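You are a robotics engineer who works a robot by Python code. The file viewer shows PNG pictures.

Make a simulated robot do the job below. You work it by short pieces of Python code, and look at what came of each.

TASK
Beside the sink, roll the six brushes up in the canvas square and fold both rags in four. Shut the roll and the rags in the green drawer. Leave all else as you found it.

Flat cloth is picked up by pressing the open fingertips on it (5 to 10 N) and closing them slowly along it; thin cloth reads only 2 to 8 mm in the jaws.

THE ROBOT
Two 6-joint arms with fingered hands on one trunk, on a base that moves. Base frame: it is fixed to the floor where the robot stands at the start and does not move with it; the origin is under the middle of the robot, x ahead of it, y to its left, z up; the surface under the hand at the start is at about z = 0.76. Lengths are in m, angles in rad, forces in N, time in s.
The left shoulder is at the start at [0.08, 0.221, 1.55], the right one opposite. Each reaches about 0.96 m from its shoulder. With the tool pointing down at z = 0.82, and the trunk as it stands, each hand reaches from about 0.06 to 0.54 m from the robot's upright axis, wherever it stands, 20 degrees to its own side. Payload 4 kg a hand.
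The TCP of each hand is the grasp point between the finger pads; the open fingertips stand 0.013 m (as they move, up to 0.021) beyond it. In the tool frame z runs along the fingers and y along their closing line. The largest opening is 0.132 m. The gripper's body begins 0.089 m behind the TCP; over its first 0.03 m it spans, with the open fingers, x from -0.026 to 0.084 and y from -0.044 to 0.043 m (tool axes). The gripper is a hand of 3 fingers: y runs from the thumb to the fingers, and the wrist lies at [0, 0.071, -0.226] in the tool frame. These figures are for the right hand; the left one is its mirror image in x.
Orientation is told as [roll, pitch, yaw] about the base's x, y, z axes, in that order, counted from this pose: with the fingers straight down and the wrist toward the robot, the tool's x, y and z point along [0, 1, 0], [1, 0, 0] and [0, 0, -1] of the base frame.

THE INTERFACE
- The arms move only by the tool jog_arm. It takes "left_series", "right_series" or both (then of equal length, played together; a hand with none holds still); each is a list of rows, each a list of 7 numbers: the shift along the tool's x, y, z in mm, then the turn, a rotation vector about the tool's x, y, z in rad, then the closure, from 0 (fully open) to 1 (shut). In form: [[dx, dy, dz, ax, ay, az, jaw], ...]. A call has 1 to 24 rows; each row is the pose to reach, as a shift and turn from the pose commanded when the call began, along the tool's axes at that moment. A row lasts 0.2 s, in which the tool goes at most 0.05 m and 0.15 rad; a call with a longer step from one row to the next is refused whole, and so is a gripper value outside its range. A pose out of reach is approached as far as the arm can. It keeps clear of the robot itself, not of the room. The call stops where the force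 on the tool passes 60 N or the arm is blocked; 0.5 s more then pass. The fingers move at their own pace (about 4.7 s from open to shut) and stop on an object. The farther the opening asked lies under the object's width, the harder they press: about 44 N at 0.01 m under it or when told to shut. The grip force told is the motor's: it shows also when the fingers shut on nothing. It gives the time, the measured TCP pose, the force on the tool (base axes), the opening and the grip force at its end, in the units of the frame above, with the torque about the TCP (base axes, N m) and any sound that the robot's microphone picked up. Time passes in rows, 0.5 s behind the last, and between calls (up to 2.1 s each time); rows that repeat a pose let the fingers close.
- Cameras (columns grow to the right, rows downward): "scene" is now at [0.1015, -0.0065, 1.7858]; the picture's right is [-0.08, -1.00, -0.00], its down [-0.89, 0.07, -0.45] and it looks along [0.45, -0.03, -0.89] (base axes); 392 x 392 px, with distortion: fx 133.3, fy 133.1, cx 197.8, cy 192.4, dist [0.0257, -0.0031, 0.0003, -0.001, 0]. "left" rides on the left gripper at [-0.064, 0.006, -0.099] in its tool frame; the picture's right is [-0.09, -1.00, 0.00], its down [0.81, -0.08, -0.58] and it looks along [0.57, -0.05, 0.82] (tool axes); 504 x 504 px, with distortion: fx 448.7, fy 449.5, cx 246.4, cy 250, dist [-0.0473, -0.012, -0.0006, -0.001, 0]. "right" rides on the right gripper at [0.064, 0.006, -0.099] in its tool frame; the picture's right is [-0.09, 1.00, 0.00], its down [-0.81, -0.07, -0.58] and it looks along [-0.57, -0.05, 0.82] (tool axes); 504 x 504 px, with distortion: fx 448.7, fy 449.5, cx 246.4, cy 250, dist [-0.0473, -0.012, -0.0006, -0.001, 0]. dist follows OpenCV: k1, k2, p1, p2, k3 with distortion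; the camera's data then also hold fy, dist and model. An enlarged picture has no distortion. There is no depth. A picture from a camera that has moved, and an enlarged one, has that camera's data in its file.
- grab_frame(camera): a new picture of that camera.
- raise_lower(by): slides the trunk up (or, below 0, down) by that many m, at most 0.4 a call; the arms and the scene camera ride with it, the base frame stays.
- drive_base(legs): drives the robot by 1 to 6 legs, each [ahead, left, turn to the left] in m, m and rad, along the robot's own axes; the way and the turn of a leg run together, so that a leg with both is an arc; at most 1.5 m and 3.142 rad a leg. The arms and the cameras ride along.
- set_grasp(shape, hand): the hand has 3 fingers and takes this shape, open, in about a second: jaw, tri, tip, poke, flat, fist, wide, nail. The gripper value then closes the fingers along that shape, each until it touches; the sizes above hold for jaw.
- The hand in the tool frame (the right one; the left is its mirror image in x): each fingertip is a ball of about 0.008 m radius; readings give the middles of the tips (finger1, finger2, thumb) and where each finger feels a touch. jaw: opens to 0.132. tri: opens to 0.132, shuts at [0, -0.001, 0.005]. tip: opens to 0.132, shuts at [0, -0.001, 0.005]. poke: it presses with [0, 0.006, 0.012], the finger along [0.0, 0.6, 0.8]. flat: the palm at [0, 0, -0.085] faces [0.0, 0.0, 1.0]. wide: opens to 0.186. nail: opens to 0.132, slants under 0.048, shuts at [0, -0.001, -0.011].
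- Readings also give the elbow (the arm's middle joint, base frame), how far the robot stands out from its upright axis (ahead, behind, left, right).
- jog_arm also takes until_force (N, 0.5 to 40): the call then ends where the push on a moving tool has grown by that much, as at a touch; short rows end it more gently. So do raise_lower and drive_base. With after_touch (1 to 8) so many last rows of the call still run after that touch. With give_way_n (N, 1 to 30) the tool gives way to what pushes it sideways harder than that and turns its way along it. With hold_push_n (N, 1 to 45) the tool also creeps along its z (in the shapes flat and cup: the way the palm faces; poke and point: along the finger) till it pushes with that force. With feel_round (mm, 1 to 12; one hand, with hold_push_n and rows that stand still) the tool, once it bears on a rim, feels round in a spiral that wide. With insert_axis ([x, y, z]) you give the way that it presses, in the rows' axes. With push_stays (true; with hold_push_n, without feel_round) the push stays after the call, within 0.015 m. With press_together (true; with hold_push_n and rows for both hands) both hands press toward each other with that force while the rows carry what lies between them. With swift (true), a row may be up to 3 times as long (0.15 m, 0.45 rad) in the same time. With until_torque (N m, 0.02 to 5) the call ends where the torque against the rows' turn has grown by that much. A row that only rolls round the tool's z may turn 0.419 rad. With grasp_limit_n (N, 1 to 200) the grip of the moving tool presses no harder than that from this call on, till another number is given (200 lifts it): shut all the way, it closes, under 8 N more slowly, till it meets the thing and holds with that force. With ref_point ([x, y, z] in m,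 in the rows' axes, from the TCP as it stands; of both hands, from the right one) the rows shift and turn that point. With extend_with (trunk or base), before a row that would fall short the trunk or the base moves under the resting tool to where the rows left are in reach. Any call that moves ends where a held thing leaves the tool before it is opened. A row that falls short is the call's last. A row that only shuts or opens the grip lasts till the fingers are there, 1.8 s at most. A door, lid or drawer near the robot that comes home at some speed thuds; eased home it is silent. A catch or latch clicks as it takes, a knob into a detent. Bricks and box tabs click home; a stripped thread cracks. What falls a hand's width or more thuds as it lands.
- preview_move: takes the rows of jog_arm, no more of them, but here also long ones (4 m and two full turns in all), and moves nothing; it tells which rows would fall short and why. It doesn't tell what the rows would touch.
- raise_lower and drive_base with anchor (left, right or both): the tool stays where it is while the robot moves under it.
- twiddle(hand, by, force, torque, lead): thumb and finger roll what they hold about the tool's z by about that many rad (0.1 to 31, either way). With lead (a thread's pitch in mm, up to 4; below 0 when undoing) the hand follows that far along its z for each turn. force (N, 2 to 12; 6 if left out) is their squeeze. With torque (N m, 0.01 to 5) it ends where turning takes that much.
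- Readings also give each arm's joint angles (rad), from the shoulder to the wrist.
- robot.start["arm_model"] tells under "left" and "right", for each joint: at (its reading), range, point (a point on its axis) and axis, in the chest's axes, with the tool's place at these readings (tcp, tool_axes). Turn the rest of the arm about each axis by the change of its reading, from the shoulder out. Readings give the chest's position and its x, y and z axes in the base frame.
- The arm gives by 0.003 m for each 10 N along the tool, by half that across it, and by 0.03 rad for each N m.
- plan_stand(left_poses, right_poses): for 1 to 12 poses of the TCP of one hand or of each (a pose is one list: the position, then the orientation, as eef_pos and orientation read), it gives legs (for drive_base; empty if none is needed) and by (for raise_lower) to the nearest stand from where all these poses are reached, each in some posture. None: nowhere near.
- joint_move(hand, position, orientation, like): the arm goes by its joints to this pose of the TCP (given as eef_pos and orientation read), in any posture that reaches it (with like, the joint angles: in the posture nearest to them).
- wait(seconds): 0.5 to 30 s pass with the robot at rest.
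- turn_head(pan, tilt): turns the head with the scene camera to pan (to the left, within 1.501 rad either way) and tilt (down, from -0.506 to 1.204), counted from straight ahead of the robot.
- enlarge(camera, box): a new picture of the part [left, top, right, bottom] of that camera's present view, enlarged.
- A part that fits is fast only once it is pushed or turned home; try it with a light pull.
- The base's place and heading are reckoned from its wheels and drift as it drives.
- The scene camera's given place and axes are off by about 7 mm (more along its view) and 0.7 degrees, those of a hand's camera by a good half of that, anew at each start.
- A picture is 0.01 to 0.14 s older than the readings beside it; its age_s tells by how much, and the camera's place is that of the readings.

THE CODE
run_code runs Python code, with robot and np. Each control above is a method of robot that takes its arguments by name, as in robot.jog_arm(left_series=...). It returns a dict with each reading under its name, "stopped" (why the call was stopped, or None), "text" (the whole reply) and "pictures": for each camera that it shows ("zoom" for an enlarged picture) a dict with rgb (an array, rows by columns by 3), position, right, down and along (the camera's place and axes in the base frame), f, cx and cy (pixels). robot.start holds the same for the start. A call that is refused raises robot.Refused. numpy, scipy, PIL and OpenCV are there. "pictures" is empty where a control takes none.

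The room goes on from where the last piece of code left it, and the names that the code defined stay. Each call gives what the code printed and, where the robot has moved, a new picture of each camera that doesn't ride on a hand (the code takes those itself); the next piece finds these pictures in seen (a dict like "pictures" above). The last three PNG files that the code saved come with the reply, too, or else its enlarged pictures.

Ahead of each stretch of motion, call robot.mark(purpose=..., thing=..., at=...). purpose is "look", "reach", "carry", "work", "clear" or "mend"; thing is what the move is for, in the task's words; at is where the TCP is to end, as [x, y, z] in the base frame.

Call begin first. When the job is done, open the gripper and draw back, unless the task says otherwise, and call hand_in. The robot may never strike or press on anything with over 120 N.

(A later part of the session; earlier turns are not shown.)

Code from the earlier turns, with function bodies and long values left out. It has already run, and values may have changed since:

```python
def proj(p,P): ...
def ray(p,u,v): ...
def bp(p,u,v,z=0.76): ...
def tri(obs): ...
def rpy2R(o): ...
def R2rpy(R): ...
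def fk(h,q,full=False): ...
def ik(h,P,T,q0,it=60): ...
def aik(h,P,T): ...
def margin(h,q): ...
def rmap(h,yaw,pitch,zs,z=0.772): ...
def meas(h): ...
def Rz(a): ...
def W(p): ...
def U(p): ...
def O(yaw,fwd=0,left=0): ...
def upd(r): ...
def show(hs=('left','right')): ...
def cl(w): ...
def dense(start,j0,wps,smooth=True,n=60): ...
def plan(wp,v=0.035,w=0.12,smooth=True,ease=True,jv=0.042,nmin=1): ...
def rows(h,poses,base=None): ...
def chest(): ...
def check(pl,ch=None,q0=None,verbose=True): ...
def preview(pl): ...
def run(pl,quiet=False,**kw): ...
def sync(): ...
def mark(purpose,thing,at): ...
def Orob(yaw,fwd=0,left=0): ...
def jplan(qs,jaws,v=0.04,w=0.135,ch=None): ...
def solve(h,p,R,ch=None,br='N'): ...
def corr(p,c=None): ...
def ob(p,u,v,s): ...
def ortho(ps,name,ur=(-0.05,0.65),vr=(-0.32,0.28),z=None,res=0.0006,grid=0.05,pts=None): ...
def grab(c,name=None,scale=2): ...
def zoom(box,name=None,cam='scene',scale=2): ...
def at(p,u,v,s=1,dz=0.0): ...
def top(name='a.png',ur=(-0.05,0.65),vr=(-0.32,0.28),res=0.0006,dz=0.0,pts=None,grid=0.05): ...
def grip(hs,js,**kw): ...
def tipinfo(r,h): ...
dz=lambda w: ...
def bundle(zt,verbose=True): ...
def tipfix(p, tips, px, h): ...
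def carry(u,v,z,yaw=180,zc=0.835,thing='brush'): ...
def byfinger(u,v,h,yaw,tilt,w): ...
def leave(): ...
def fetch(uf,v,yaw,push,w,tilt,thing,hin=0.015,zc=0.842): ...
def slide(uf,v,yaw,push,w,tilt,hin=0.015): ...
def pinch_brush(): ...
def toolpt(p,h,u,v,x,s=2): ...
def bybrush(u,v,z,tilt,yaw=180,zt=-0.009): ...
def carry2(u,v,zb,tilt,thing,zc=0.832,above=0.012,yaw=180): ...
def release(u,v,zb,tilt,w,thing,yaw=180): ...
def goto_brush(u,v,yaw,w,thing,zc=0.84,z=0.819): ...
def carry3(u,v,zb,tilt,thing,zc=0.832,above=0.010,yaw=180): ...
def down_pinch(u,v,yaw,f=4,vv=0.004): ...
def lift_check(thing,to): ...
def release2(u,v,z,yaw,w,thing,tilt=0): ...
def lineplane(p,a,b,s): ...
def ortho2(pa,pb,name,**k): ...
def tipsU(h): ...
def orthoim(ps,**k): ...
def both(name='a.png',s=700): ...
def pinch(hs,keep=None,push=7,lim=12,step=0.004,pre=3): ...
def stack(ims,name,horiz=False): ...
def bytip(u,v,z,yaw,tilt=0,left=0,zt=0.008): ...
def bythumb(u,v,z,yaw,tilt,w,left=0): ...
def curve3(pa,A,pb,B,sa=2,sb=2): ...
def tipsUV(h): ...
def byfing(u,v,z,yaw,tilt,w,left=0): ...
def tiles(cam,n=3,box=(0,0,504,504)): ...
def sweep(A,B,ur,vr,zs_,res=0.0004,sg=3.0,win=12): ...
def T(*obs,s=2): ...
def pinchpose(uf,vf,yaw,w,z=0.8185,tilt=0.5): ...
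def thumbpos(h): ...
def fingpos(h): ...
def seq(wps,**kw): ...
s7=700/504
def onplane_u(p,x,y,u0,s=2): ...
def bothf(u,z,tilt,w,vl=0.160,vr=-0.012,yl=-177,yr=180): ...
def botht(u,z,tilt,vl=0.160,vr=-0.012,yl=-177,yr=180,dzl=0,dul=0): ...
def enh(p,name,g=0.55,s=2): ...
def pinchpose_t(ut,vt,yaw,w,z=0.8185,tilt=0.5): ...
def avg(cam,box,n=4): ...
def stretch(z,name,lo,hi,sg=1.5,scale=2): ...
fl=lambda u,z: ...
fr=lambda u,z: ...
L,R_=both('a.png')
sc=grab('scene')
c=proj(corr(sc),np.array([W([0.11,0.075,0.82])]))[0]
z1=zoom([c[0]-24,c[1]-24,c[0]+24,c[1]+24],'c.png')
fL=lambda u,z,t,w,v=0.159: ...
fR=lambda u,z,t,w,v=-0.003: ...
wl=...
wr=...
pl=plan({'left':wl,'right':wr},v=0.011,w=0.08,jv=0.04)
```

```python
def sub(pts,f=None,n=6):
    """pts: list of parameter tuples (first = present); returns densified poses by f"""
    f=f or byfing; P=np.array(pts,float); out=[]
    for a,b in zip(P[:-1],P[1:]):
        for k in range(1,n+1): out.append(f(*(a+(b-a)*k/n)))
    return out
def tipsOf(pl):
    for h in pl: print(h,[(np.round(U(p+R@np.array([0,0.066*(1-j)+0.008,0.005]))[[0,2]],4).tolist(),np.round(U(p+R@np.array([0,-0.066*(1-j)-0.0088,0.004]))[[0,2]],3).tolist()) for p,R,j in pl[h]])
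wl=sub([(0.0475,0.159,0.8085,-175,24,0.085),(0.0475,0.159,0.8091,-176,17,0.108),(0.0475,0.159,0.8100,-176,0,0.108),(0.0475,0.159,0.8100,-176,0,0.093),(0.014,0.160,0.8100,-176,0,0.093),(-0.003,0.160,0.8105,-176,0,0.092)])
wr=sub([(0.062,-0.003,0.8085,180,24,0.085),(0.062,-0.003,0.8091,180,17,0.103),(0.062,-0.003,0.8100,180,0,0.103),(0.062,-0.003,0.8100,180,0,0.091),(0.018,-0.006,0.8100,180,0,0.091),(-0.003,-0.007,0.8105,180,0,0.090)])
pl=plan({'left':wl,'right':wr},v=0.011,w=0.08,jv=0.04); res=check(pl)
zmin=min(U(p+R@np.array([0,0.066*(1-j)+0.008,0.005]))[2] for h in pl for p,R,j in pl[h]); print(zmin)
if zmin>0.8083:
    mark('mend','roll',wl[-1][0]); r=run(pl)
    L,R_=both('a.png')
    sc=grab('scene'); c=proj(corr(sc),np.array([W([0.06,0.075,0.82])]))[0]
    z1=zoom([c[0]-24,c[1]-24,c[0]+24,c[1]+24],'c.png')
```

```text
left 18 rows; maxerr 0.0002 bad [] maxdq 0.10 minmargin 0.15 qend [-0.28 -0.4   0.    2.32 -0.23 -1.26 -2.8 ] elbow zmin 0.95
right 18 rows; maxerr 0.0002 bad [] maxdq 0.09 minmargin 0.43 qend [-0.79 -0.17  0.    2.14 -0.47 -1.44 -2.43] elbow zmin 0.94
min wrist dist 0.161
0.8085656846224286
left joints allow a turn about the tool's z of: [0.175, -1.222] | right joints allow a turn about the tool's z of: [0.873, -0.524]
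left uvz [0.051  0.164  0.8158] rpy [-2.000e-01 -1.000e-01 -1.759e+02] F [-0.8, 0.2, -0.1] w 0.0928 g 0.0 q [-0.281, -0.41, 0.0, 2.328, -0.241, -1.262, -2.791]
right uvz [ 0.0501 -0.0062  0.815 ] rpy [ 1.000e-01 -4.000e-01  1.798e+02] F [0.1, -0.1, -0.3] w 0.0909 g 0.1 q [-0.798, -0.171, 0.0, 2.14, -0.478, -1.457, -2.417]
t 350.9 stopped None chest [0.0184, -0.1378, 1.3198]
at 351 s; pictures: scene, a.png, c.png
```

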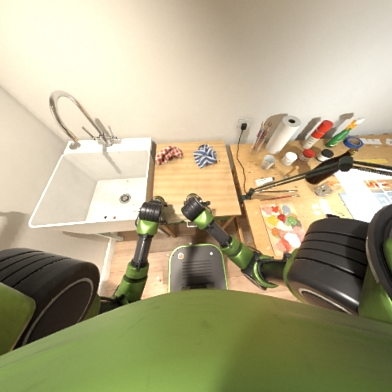

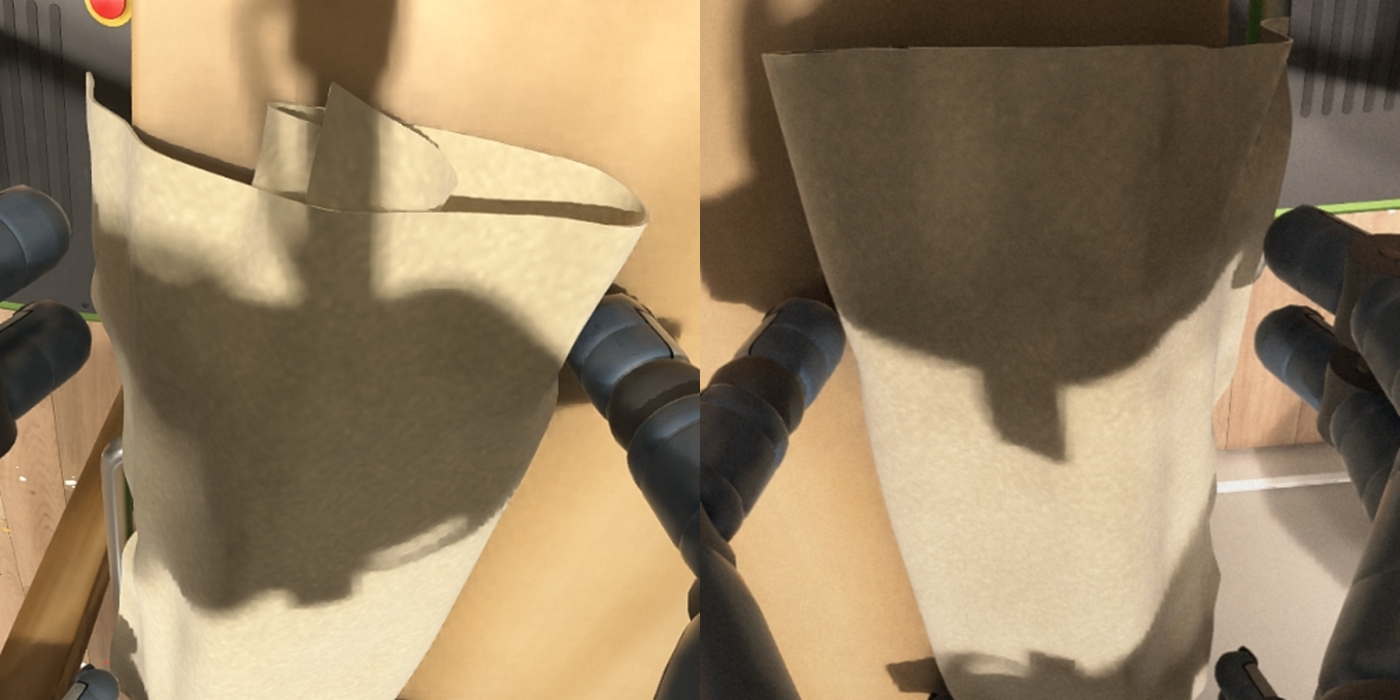

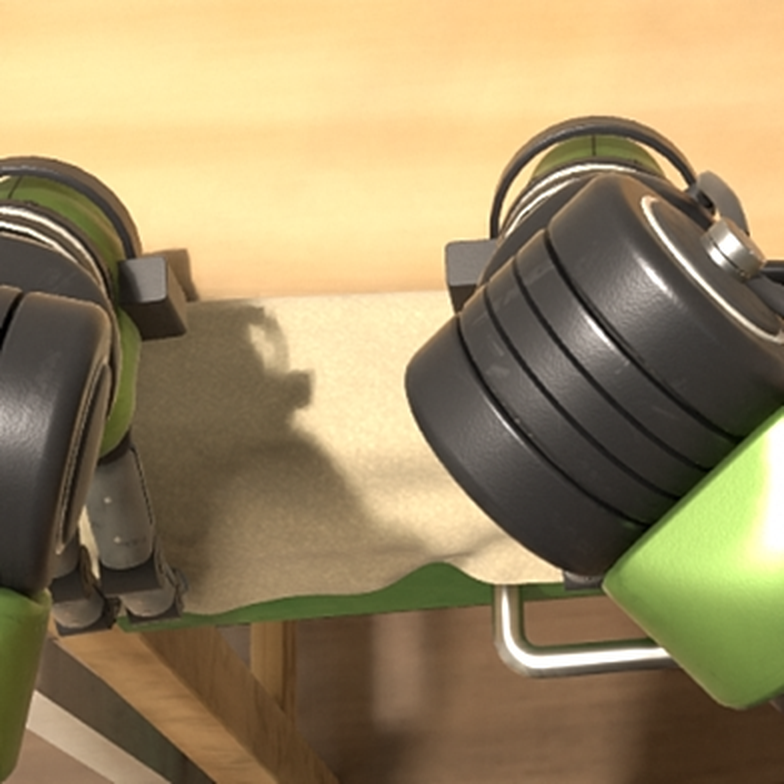

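```python
zl=zoom([20,30,260,270],'a.png',cam='left')
zl2=zoom([0,264,240,504],'b.png',cam='left')
zr=zoom([254,0,504,250],'c.png',cam='right')
for n,p in [('L corner',(89,73)),('L e1',(93,200)),('L e2',(100,310)),('L e3',(125,400)),('L e4',(120,620))]:
    print(n,[np.round(at(L,*p,s7,dz),4) for dz in (0,-0.01,-0.02)])
for n,p in [('R corner',(562,25)),('R bulge',(590,30)),('R e1',(590,130)),('R e2',(560,270)),('R e3',(535,380)),('R e4',(518,580))]:
    print(n,[np.round(at(R_,*p,s7,dz),4) for dz in (0,-0.01,-0.02)])
for n,p in [('S',(210,614)),('S',(300,594)),('S',(370,590)),('S',(440,561)),('S',(495,584)),('S',(560,582))]:
    print(n,p,[np.round(at(z1,*p,2,dz),4) for dz in (0,-0.01,-0.02)])
```

```text
L corner [array([0.0037, 0.1973, 0.8   ]), array([3.000e-04, 1.949e-01, 7.900e-01]), array([-0.0031,  0.1924,  0.78  ])]
L e1 [array([0.0035, 0.174 , 0.8   ]), array([1.000e-04, 1.695e-01, 7.900e-01]), array([-0.0033,  0.165 ,  0.78  ])]
L e2 [array([0.0038, 0.1491, 0.8   ]), array([5.000e-04, 1.424e-01, 7.900e-01]), array([-0.0029,  0.1357,  0.78  ])]
L e3 [array([0.0086, 0.1248, 0.8   ]), array([0.0056, 0.116 , 0.79  ]), array([0.0027, 0.1072, 0.78  ])]
L e4 [array([0.0043, 0.031 , 0.8   ]), array([0.0009, 0.014 , 0.79  ]), array([-0.0024, -0.003 ,  0.78  ])]
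R corner [array([ 0.0056, -0.0568,  0.8   ]), array([ 0.0025, -0.0552,  0.79  ]), array([-6.00e-04, -5.36e-02,  7.80e-01])]
R bulge [array([ 4.00e-04, -5.56e-02,  8.00e-01]), array([-0.0031, -0.0538,  0.79  ]), array([-0.0066, -0.0521,  0.78  ])]
R e1 [array([-0.0015, -0.0373,  0.8   ]), array([-0.0051, -0.0341,  0.79  ]), array([-0.0088, -0.0309,  0.78  ])]
R e2 [array([ 0.0017, -0.0066,  0.8   ]), array([-0.0017, -0.0009,  0.79  ]), array([-0.0051,  0.0048,  0.78  ])]
R e3 [array([0.005 , 0.0242, 0.8   ]), array([0.0019, 0.0324, 0.79  ]), array([-0.0012,  0.0406,  0.78  ])]
R e4 [array([0.0039, 0.1089, 0.8   ]), array([7.00e-04, 1.24e-01, 7.90e-01]), array([-0.0025,  0.1391,  0.78  ])]
S (210, 614) [array([-0.0096,  0.1398,  0.8   ]), array([-0.007 ,  0.1417,  0.79  ]), array([-0.0045,  0.1436,  0.78  ])]
S (300, 594) [array([-0.0051,  0.109 ,  0.8   ]), array([-0.0025,  0.1105,  0.79  ]), array([1.00e-04, 1.12e-01, 7.80e-01])]
S (370, 590) [array([-0.0056,  0.0849,  0.8   ]), array([-0.003 ,  0.0861,  0.79  ]), array([-4.00e-04,  8.73e-02,  7.80e-01])]
S (440, 561) [array([0.0026, 0.0606, 0.8   ]), array([0.0053, 0.0614, 0.79  ]), array([0.008 , 0.0623, 0.78  ])]
S (495, 584) [array([-0.007 ,  0.0419,  0.8   ]), array([-0.0044,  0.0425,  0.79  ]), array([-0.0018,  0.0431,  0.78  ])]
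S (560, 582) [array([-0.0081,  0.0194,  0.8   ]), array([-0.0055,  0.0198,  0.79  ]), array([-0.0029,  0.0201,  0.78  ])]
at 351 s; pictures: a.png, b.png, c.png
```

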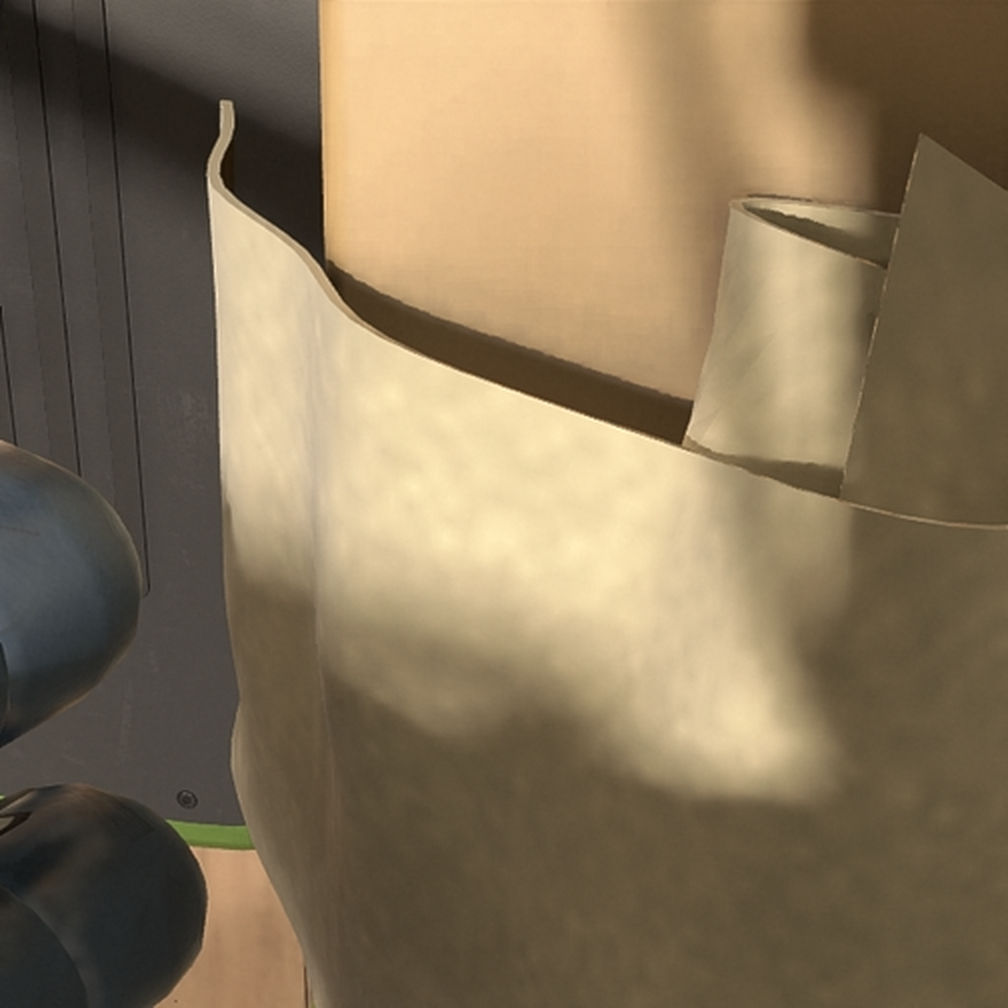

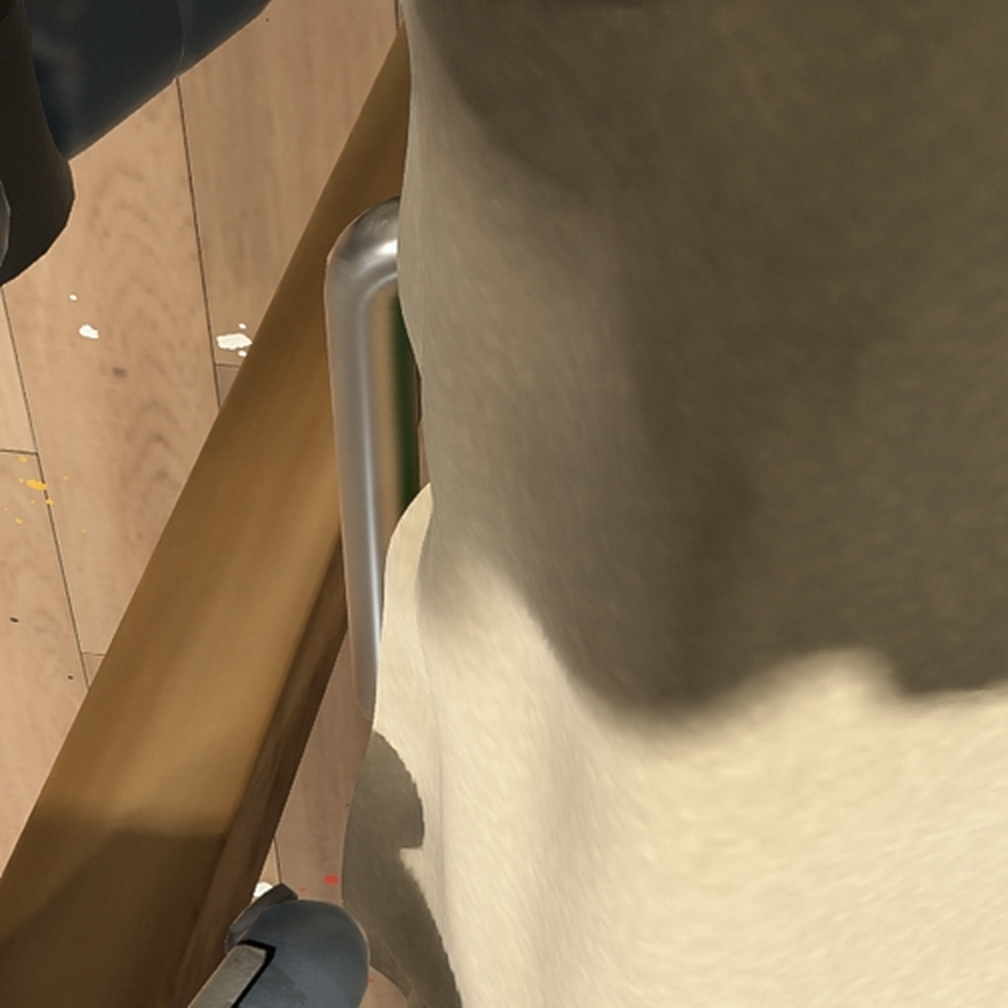

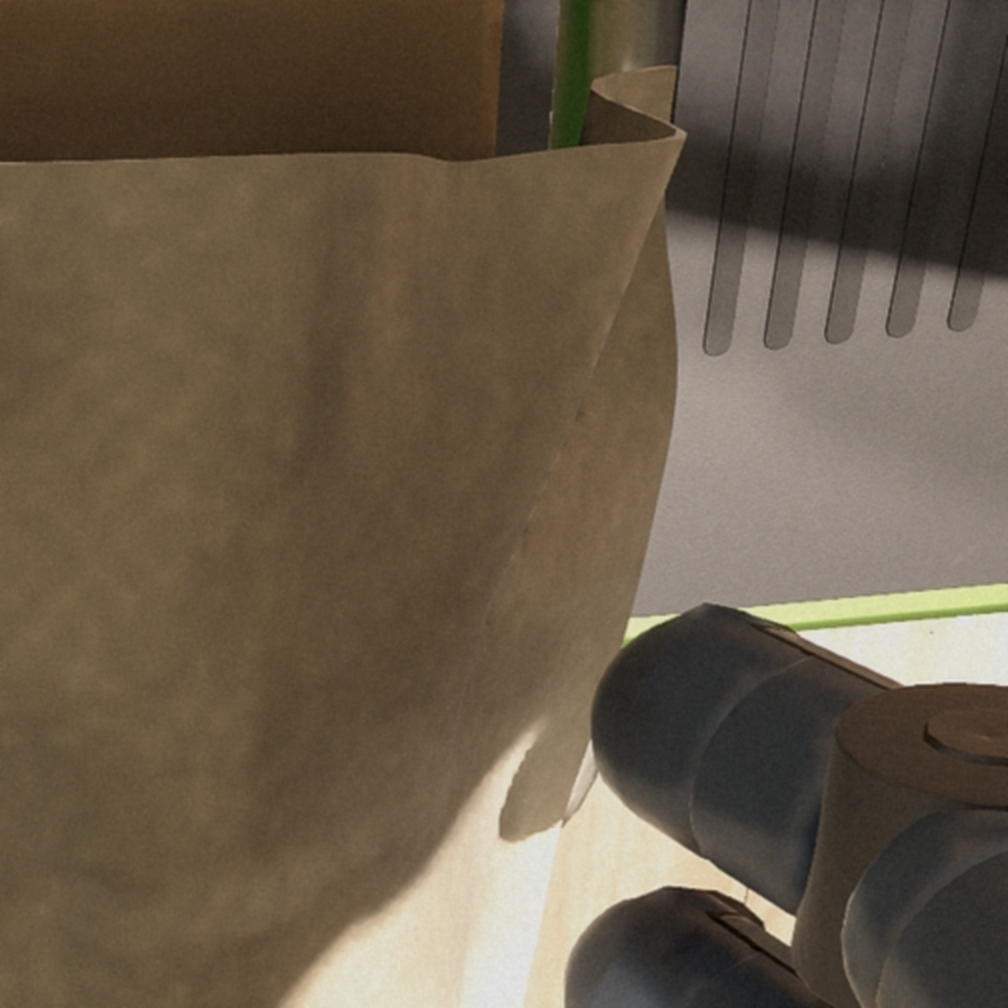

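```python
def pathF(v,yaw,w0,v0):
    return sub([(-0.003,v0,0.8105,yaw,0,w0),(-0.006,v0,0.812,yaw,14,0.104),(-0.023,v,0.800,yaw,32,0.100),(-0.024,v,0.769,yaw,45,0.098),(-0.012,v,0.764,yaw,45,0.098),(0.002,v,0.765,yaw,45,0.098),(0.002,v,0.777,yaw,45,0.092),(-0.003,v,0.792,yaw,45,0.080),(-0.003,v,0.799,yaw,45,0.070)])
wl=pathF(0.155,-177,0.092,0.160); wr=pathF(-0.012,180,0.090,-0.007)
pl=plan({'left':wl,'right':wr},v=0.013,w=0.11,jv=0.04); res=check(pl); tipsOf({'right':pl['right']}); preview(pl)
```

```text
left 16 rows; maxerr 0.0002 bad [] maxdq 0.34 minmargin 0.17 qend [-0.95 -0.82  0.    2.22 -1.57 -0.98 -1.39] elbow zmin 0.96
right 16 rows; maxerr 0.0001 bad [] maxdq 0.16 minmargin 0.36 qend [-1.34 -0.45  0.    2.06 -1.47 -1.34 -1.63] elbow zmin 0.94
min wrist dist 0.166
right [([-0.0036, 0.8108], [0.106, 0.817]), ([-0.0047, 0.8113], [0.109, 0.828]), ([-0.0058, 0.8121], [0.111, 0.84]), ([-0.011, 0.8084], [0.102, 0.849]), ([-0.017, 0.8043], [0.089, 0.856]), ([-0.023, 0.8001], [0.076, 0.863]), ([-0.0235, 0.7853], [0.067, 0.858]), ([-0.0242, 0.7704], [0.057, 0.851]), ([-0.0134, 0.7645], [0.067, 0.846]), ([-0.0005, 0.7648], [0.08, 0.847]), ([0.002, 0.7735], [0.079, 0.852]), ([0.0005, 0.7814], [0.074, 0.857]), ([-0.0017, 0.788], [0.068, 0.859]), ([-0.003, 0.7935], [0.063, 0.861]), ([-0.003, 0.7972], [0.06, 0.861]), ([-0.003, 0.799], [0.058, 0.861])]
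every row is in reach
left fingertips at the last pose, as now bent (base frame): [[0.295, 0.065, 0.791], [0.3, 0.042, 0.792], [0.372, 0.068, 0.869]]
right fingertips at the last pose, as now bent (base frame): [[0.321, -0.123, 0.791], [0.317, -0.1, 0.792], [0.393, -0.102, 0.867]]
at 351 s; pictures: scene
```

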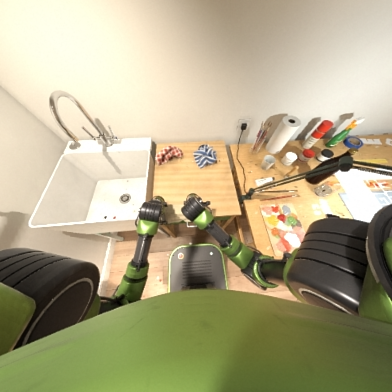

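```python
mark('reach','canvas square',wl[-1][0])
pl=plan({'left':wl[:30],'right':wr[:30]},v=0.014,w=0.11,jv=0.04); r=run(pl)
for h in pl: print(h,[np.round(t,4) for t in tipsU(h)])
L,R_=both('a.png')
sc=grab('scene'); c=proj(corr(sc),np.array([W([0.02,0.075,0.80])]))[0]
z1=zoom([c[0]-24,c[1]-24,c[0]+24,c[1]+24],'c.png')
```

```text
left joints allow a turn about the tool's z of: [0.524, -5.411] | right joints allow a turn about the tool's z of: [1.222, -1.047]
left uvz [0.038  0.1585 0.8089] rpy [   3.3   44.9 -175.7] F [0.0, 0.5, 0.8] w 0.0992 g 0.1 q [-0.822, -0.787, 0.0, 2.145, -1.639, -0.857, -1.325]
right uvz [ 0.0381 -0.0115  0.8089] rpy [1.00e-01 4.48e+01 1.80e+02] F [-2.1, 2.2, 0.2] w 0.0982 g 0.0 q [-1.29, -0.431, 0.0, 1.984, -1.482, -1.286, -1.58]
t 353.9 stopped None chest [0.0176, -0.1376, 1.3198]
left [array([0.0012, 0.1671, 0.7641]), array([0.0021, 0.1431, 0.7652]), array([0.082 , 0.1617, 0.8465])]
right [array([ 0.0013, -0.0234,  0.7655]), array([0.0011, 0.    , 0.7652]), array([ 0.0815, -0.0123,  0.8469])]
at 354 s; pictures: scene, a.png, c.png
```

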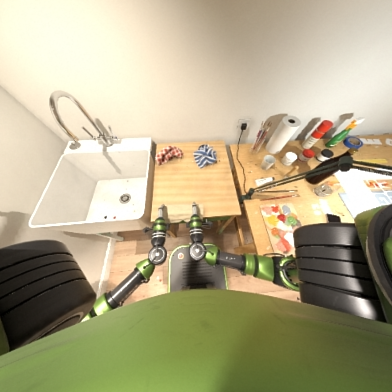

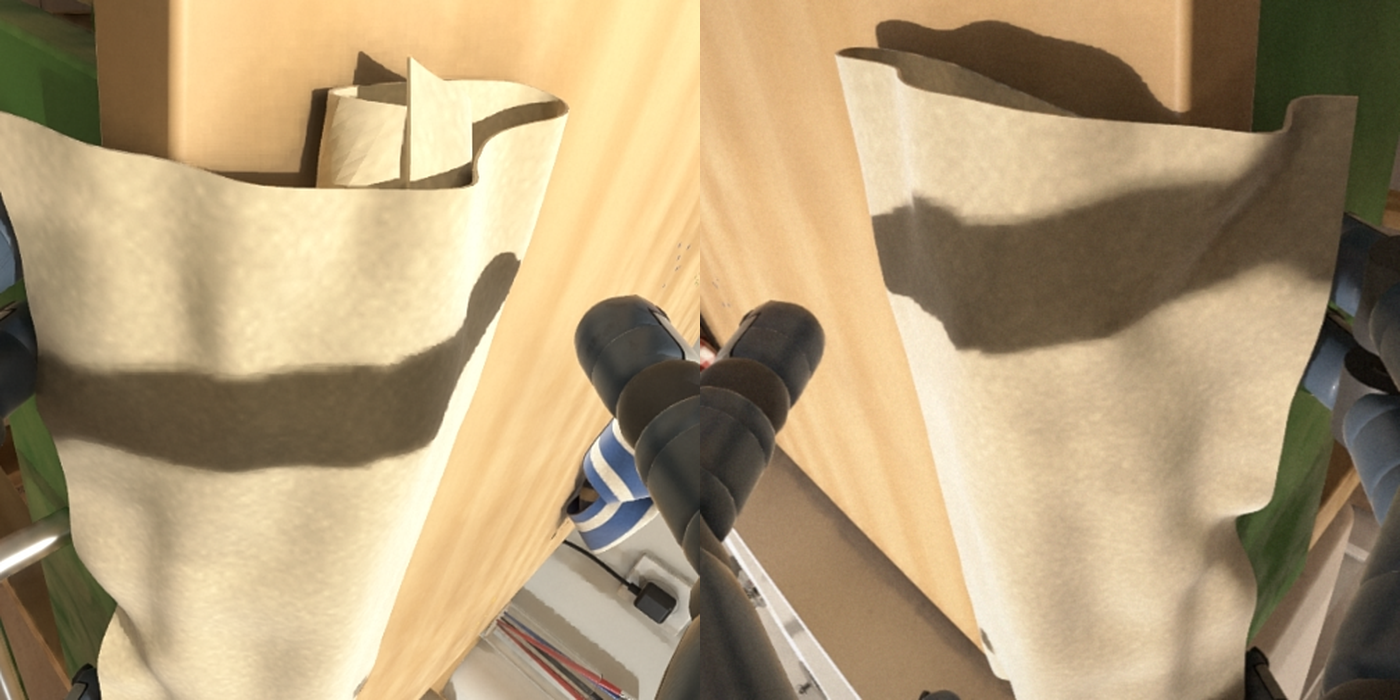

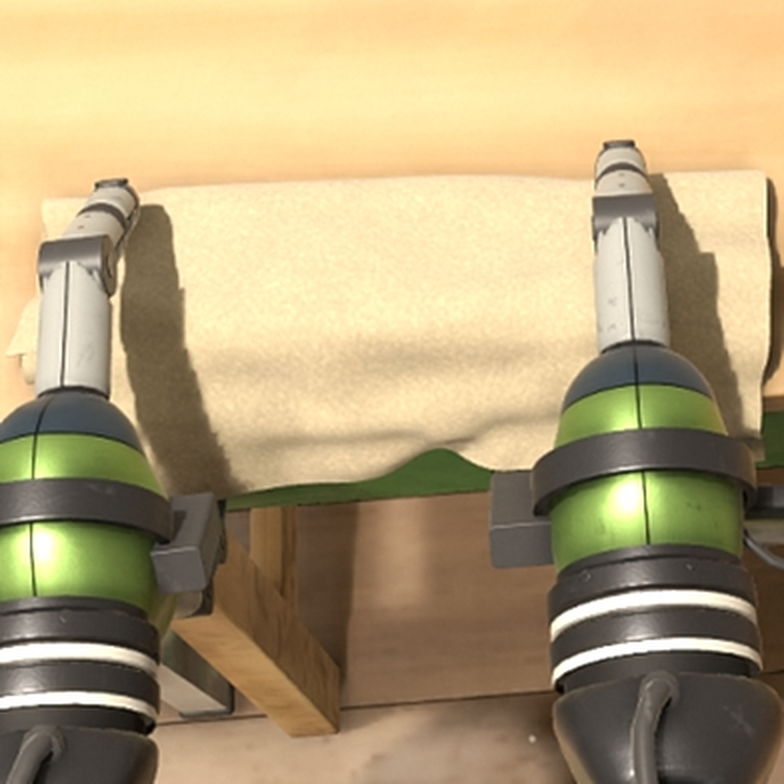

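```python
for n,P_,p in [('L',L,(2,190)),('L',L,(25,280)),('L',L,(38,360)),('R',R_,(657,97)),('R',R_,(642,230)),('R',R_,(625,320))]:
    print(n,p,[np.round(at(P_,*p,s7,dz),4) for dz in (-0.015,-0.02,-0.025)])
```

```text
L (2, 190) [array([-0.0073,  0.1832,  0.785 ]), array([-0.0056,  0.1811,  0.78  ]), array([-0.0039,  0.1789,  0.775 ])]
L (25, 280) [array([-0.0059,  0.1685,  0.785 ]), array([-0.0041,  0.1655,  0.78  ]), array([-0.0024,  0.1625,  0.775 ])]
L (38, 360) [array([-0.0057,  0.1532,  0.785 ]), array([-0.0039,  0.1493,  0.78  ]), array([-0.0022,  0.1455,  0.775 ])]
R (657, 97) [array([-0.0084, -0.0567,  0.785 ]), array([-0.0066, -0.0553,  0.78  ]), array([-0.0047, -0.054 ,  0.775 ])]
R (642, 230) [array([-0.0096, -0.0362,  0.785 ]), array([-0.0078, -0.0338,  0.78  ]), array([-0.006 , -0.0314,  0.775 ])]
R (625, 320) [array([-0.0095, -0.019 ,  0.785 ]), array([-0.0077, -0.0157,  0.78  ]), array([-0.006 , -0.0124,  0.775 ])]
at 354 s; pictures: none, as the robot has not moved
```

```python
def pathG(v,yaw):
    return sub([(0.002,v,0.765,yaw,45,0.098),(0.002,v,0.772,yaw,45,0.094),(-0.003,v,0.783,yaw,45,0.086),(-0.0045,v,0.793,yaw,45,0.076),(-0.003,v,0.800,yaw,45,0.060),(-0.002,v,0.803,yaw,45,0.030),(-0.002,v,0.803,yaw,45,0.0)])
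wl=pathG(0.155,-177); wr=pathG(-0.012,180)
pl=plan({'left':wl,'right':wr},v=0.007,jv=0.04,ease=False)
for h in pl: pl[h]+=[pl[h][-1]]*2
check(pl); mark('reach','canvas square',wl[-1][0]); r=run(pl,grasp_limit_n=12)
L,R_=both('a.png')
```

```text
left 21 rows; maxerr 0.0002 bad [] maxdq 0.04 minmargin 0.32 qend [-1.22 -0.83  0.    2.16 -1.55 -1.25 -1.32] elbow zmin 1.03
right 21 rows; maxerr 0.0001 bad [] maxdq 0.02 minmargin 0.42 qend [-1.45 -0.46  0.    2.01 -1.48 -1.44 -1.56] elbow zmin 0.96
min wrist dist 0.164
left joints allow a turn about the tool's z of: [0.698, -5.411] | right joints allow a turn about the tool's z of: [0.873, -1.222]
left uvz [-4.000e-04  1.553e-01  8.120e-01] rpy [   3.3   44.8 -175.6] F [0.8, 0.4, 0.3] w 0.0 g 10.8 q [-1.265, -0.834, 0.0, 2.166, -1.546, -1.288, -1.307]
right uvz [-7.000e-04 -1.090e-02  8.124e-01] rpy [1.00e-01 4.48e+01 1.80e+02] F [-1.5, 2.5, 1.4] w 0.0 g 11.6 q [-1.466, -0.45, 0.0, 2.007, -1.482, -1.463, -1.566]
t 358.8 stopped None chest [0.0177, -0.1375, 1.3198]
at 359 s; pictures: scene, a.png
```

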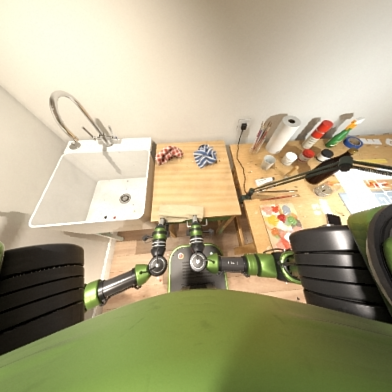

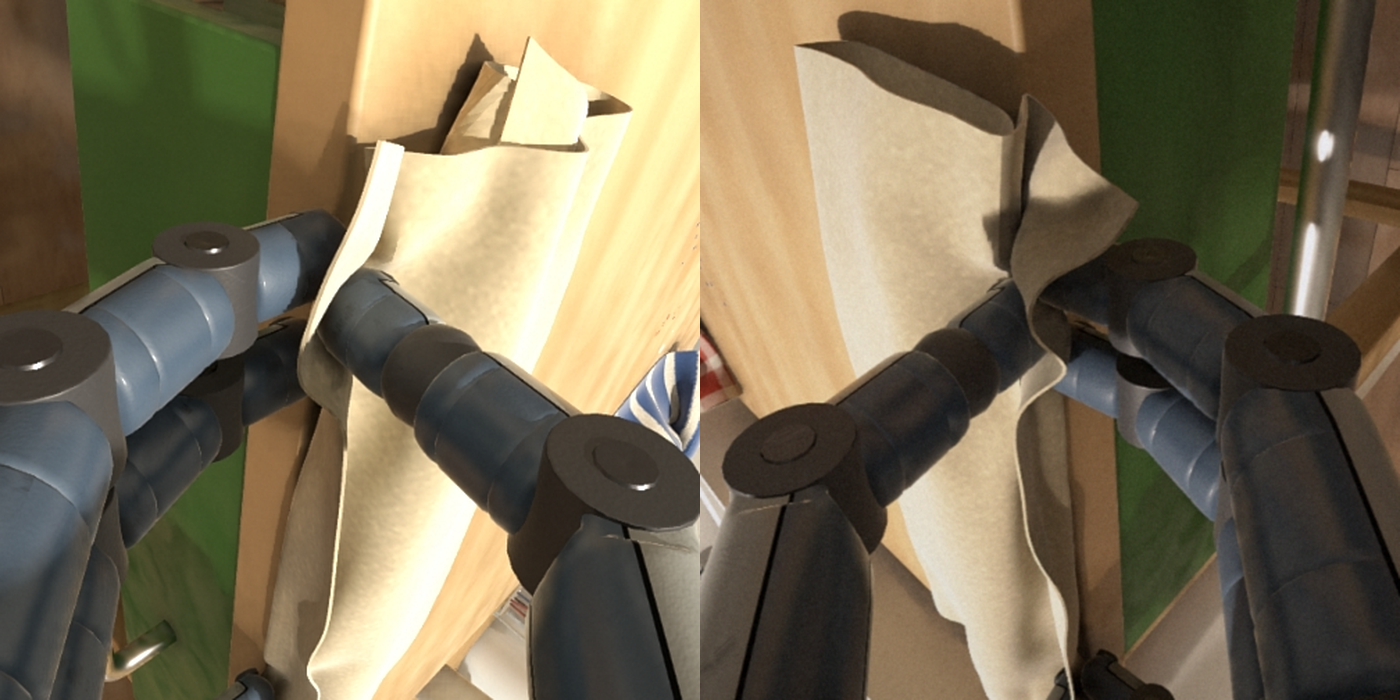

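```python
def bt(u,z,t,vl,vr,yl=-176,yr=180,dul=0): return (W([u+dul,vl,z]),O(yl,t),1.0),(W([u,vr,z]),O(yr,t),1.0)
wp=[bt(0.008,0.835,42,0.157,-0.013),bt(0.028,0.862,35,0.159,-0.015),bt(0.068,0.890,24,0.160,-0.016),bt(0.118,0.900,14,0.160,-0.016),bt(0.170,0.884,6,0.160,-0.016),bt(0.198,0.858,2,0.160,-0.016)]
pl=plan({'left':[a for a,b in wp],'right':[b for a,b in wp]},v=0.016,w=0.09); res=check(pl)
mark('mend','canvas square',wp[-1][0][0]); r=run(pl)
L,R_=both('a.png'); zs=top('b.png',ur=(-0.03,0.27),vr=(-0.12,0.26),res=0.00035)
```

```text
left 17 rows; maxerr 0.0001 bad [] maxdq 0.25 minmargin 0.07 qend [-0.18  0.01  0.    2.07 -0.17 -1.37 -2.91] elbow zmin 0.94
right 17 rows; maxerr 0.0001 bad [] maxdq 0.12 minmargin 0.25 qend [-0.53  0.14  0.    1.92 -0.34 -1.41 -2.68] elbow zmin 0.94
min wrist dist 0.164
left joints allow a turn about the tool's z of: [0.0, -1.222] | right joints allow a turn about the tool's z of: [1.047, -0.175]
left uvz [0.1986 0.1598 0.8592] rpy [   0.3    2.5 -176.3] F [-0.2, -5.2, -0.2] w 0.0 g 11.8 q [-0.178, 0.0, 0.0, 2.093, -0.166, -1.367, -2.92]
right uvz [ 0.1989 -0.015   0.8588] rpy [   0.     2.1 -179.9] F [-1.7, 5.8, -0.4] w 0.0 g 12.2 q [-0.536, 0.136, 0.0, 1.93, -0.351, -1.412, -2.674]
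t 363.2 stopped None chest [0.0197, -0.1376, 1.3198]
at 364 s; pictures: scene, a.png, b.png
```

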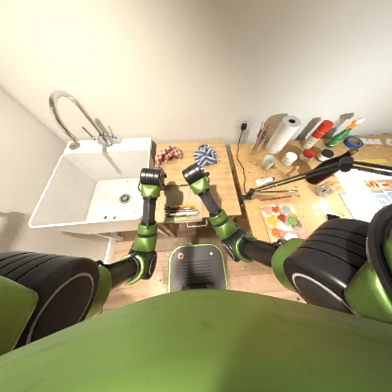

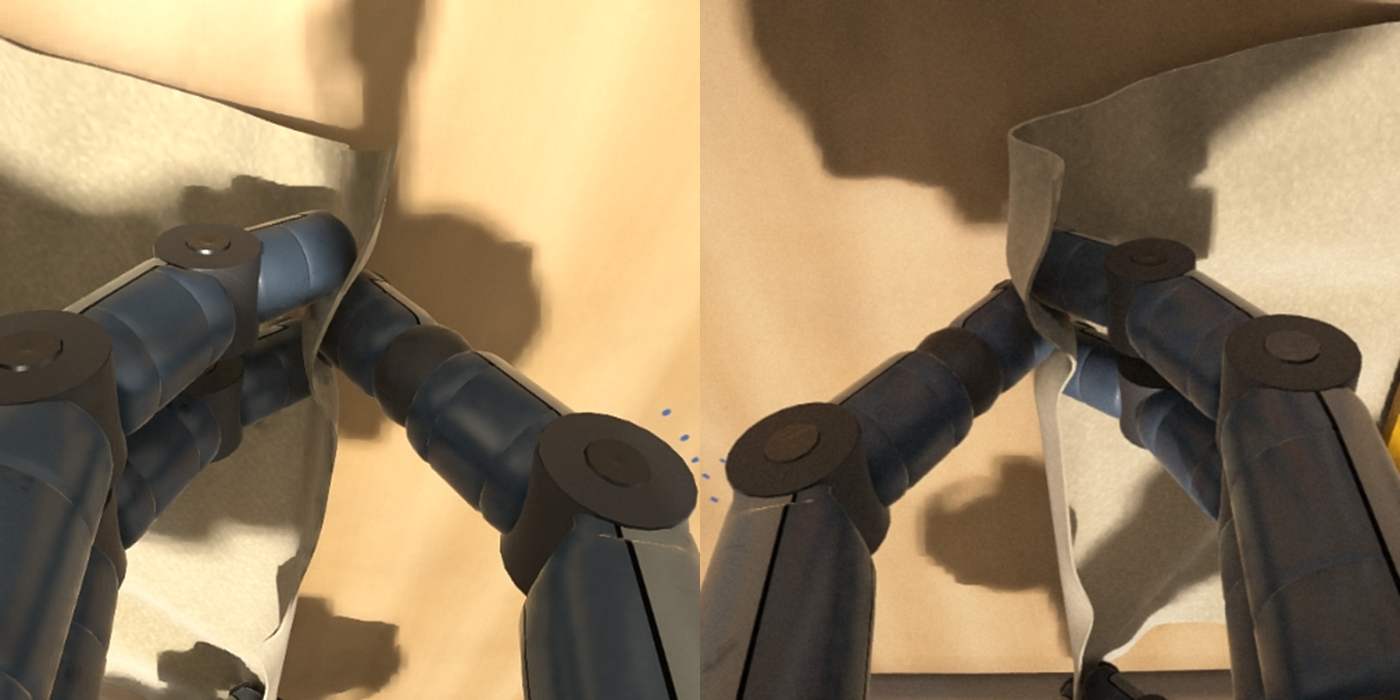

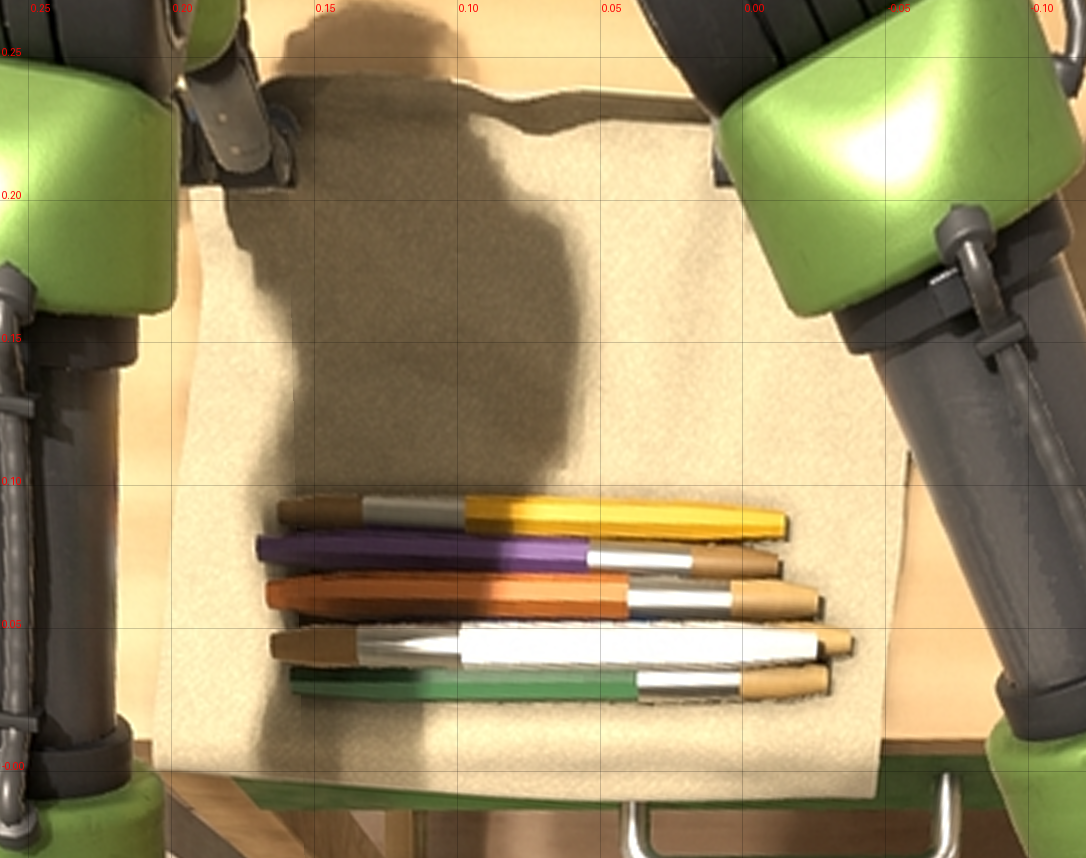

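```python
sc=grab('scene'); c=proj(corr(sc),np.array([W([0.04,0.075,0.80])]))[0]
z1=zoom([c[0]-26,c[1]-26,c[0]+26,c[1]+26],'a.png',scale=3)
c2=proj(corr(sc),np.array([W([0.04,-0.01,0.80])]))[0]
z2=zoom([c2[0]-12,c2[1]-12,c2[0]+12,c2[1]+12],'b.png',scale=2)
print(U(sc['position']))
```

```text
[-0.21234495 -0.00579831  1.5558    ]
at 364 s; pictures: a.png, b.png
```

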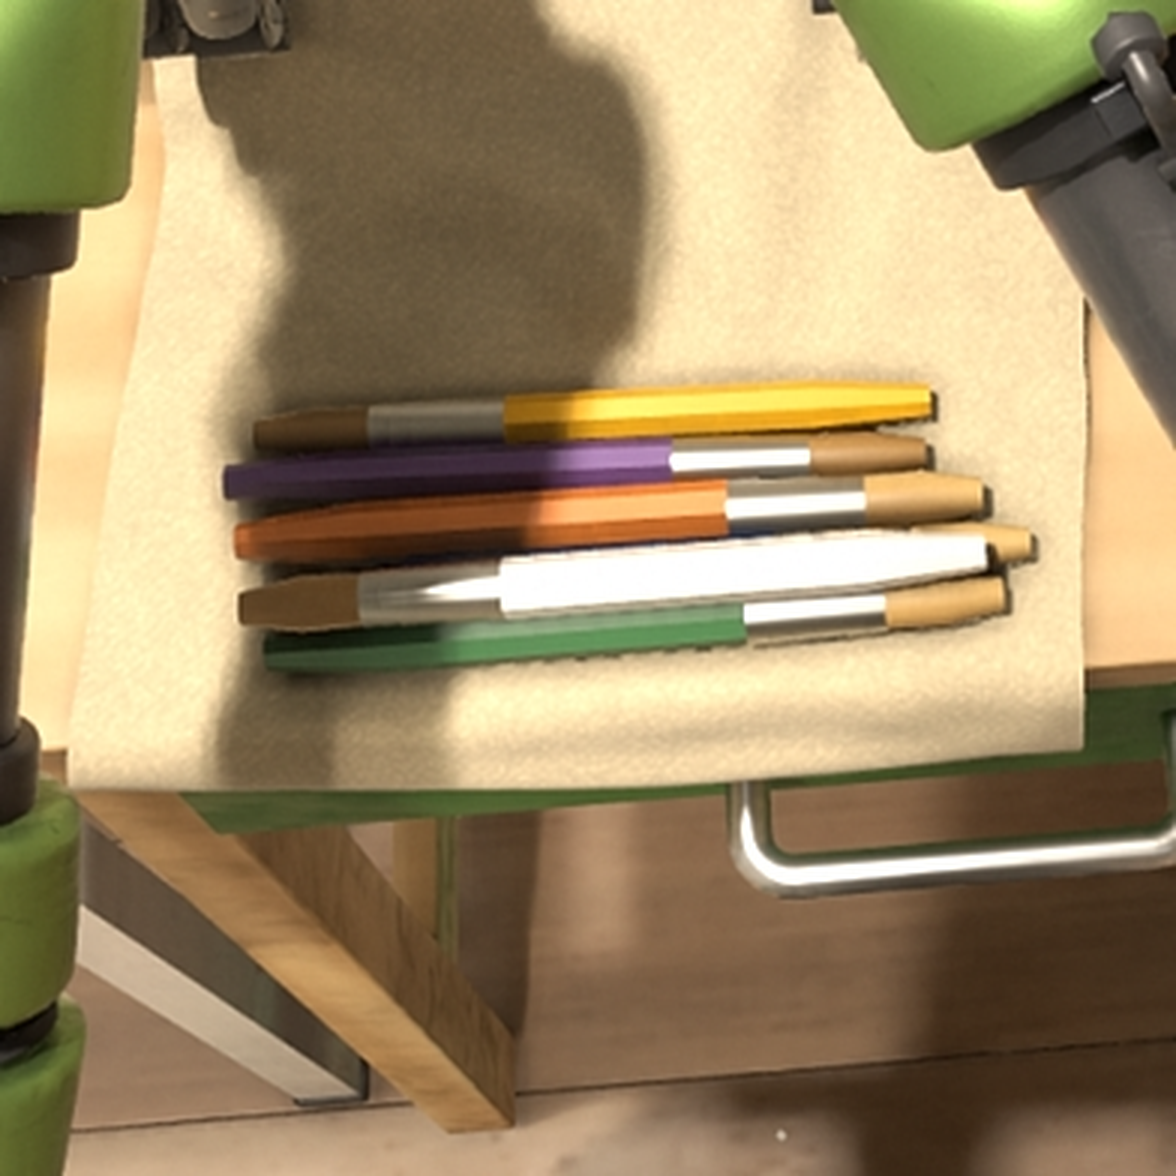

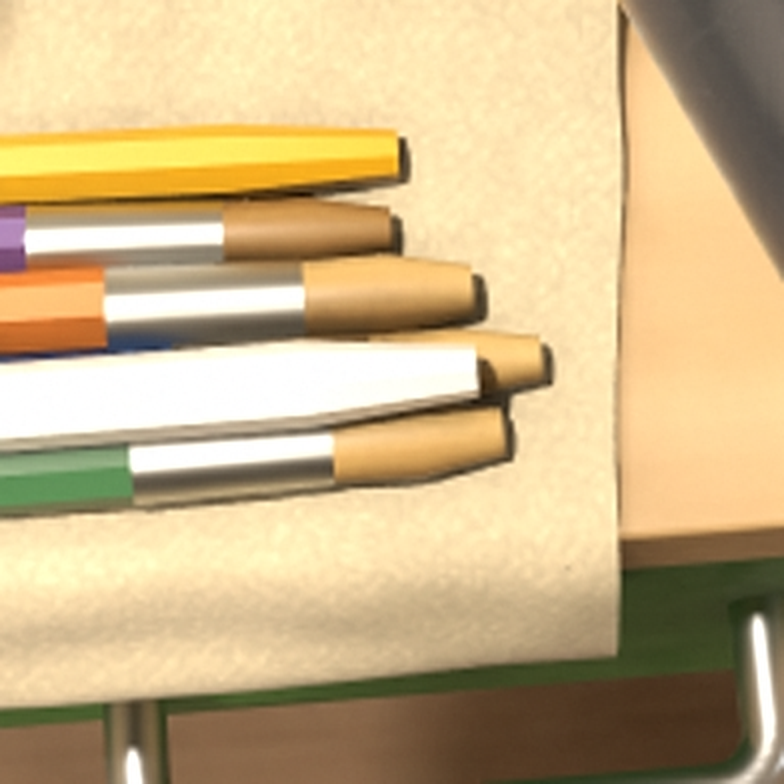

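```python
wp=[bt(0.214,0.842,-3,0.158,-0.015),bt(0.232,0.824,-8,0.158,-0.015)]
pl=plan({'left':[a for a,b in wp],'right':[b for a,b in wp]},v=0.006,w=0.05); res=check(pl)
mark('mend','canvas square',wp[-1][0][0]); r=run(pl)
L,R_=both('a.png'); zs=top('b.png',ur=(-0.03,0.27),vr=(-0.12,0.26),res=0.00035)
```

```text
left 10 rows; maxerr 0.0001 bad [] maxdq 0.03 minmargin 0.07 qend [-0.15  0.17  0.    1.8  -0.13 -1.43 -2.94] elbow zmin 0.95
right 10 rows; maxerr 0.0001 bad [] maxdq 0.03 minmargin 0.28 qend [-0.45  0.28  0.    1.65 -0.23 -1.43 -2.72] elbow zmin 0.95
min wrist dist 0.168
left joints allow a turn about the tool's z of: [0.0, -1.396] | right joints allow a turn about the tool's z of: [1.222, -0.175]
left uvz [0.233  0.159  0.8247] rpy [  -0.2   -7.6 -176.2] F [-1.1, -3.9, 0.2] w 0.0 g 12.1 q [-0.148, 0.162, 0.0, 1.824, -0.12, -1.429, -2.943]
right uvz [ 0.2333 -0.014   0.8246] rpy [  -0.4   -8.1 -179.9] F [-1.2, 3.3, -0.8] w 0.0 g 12.3 q [-0.456, 0.281, 0.0, 1.662, -0.23, -1.431, -2.717]
t 366.1 stopped None chest [0.0204, -0.1374, 1.3198]
at 366 s; pictures: scene, a.png, b.png
```

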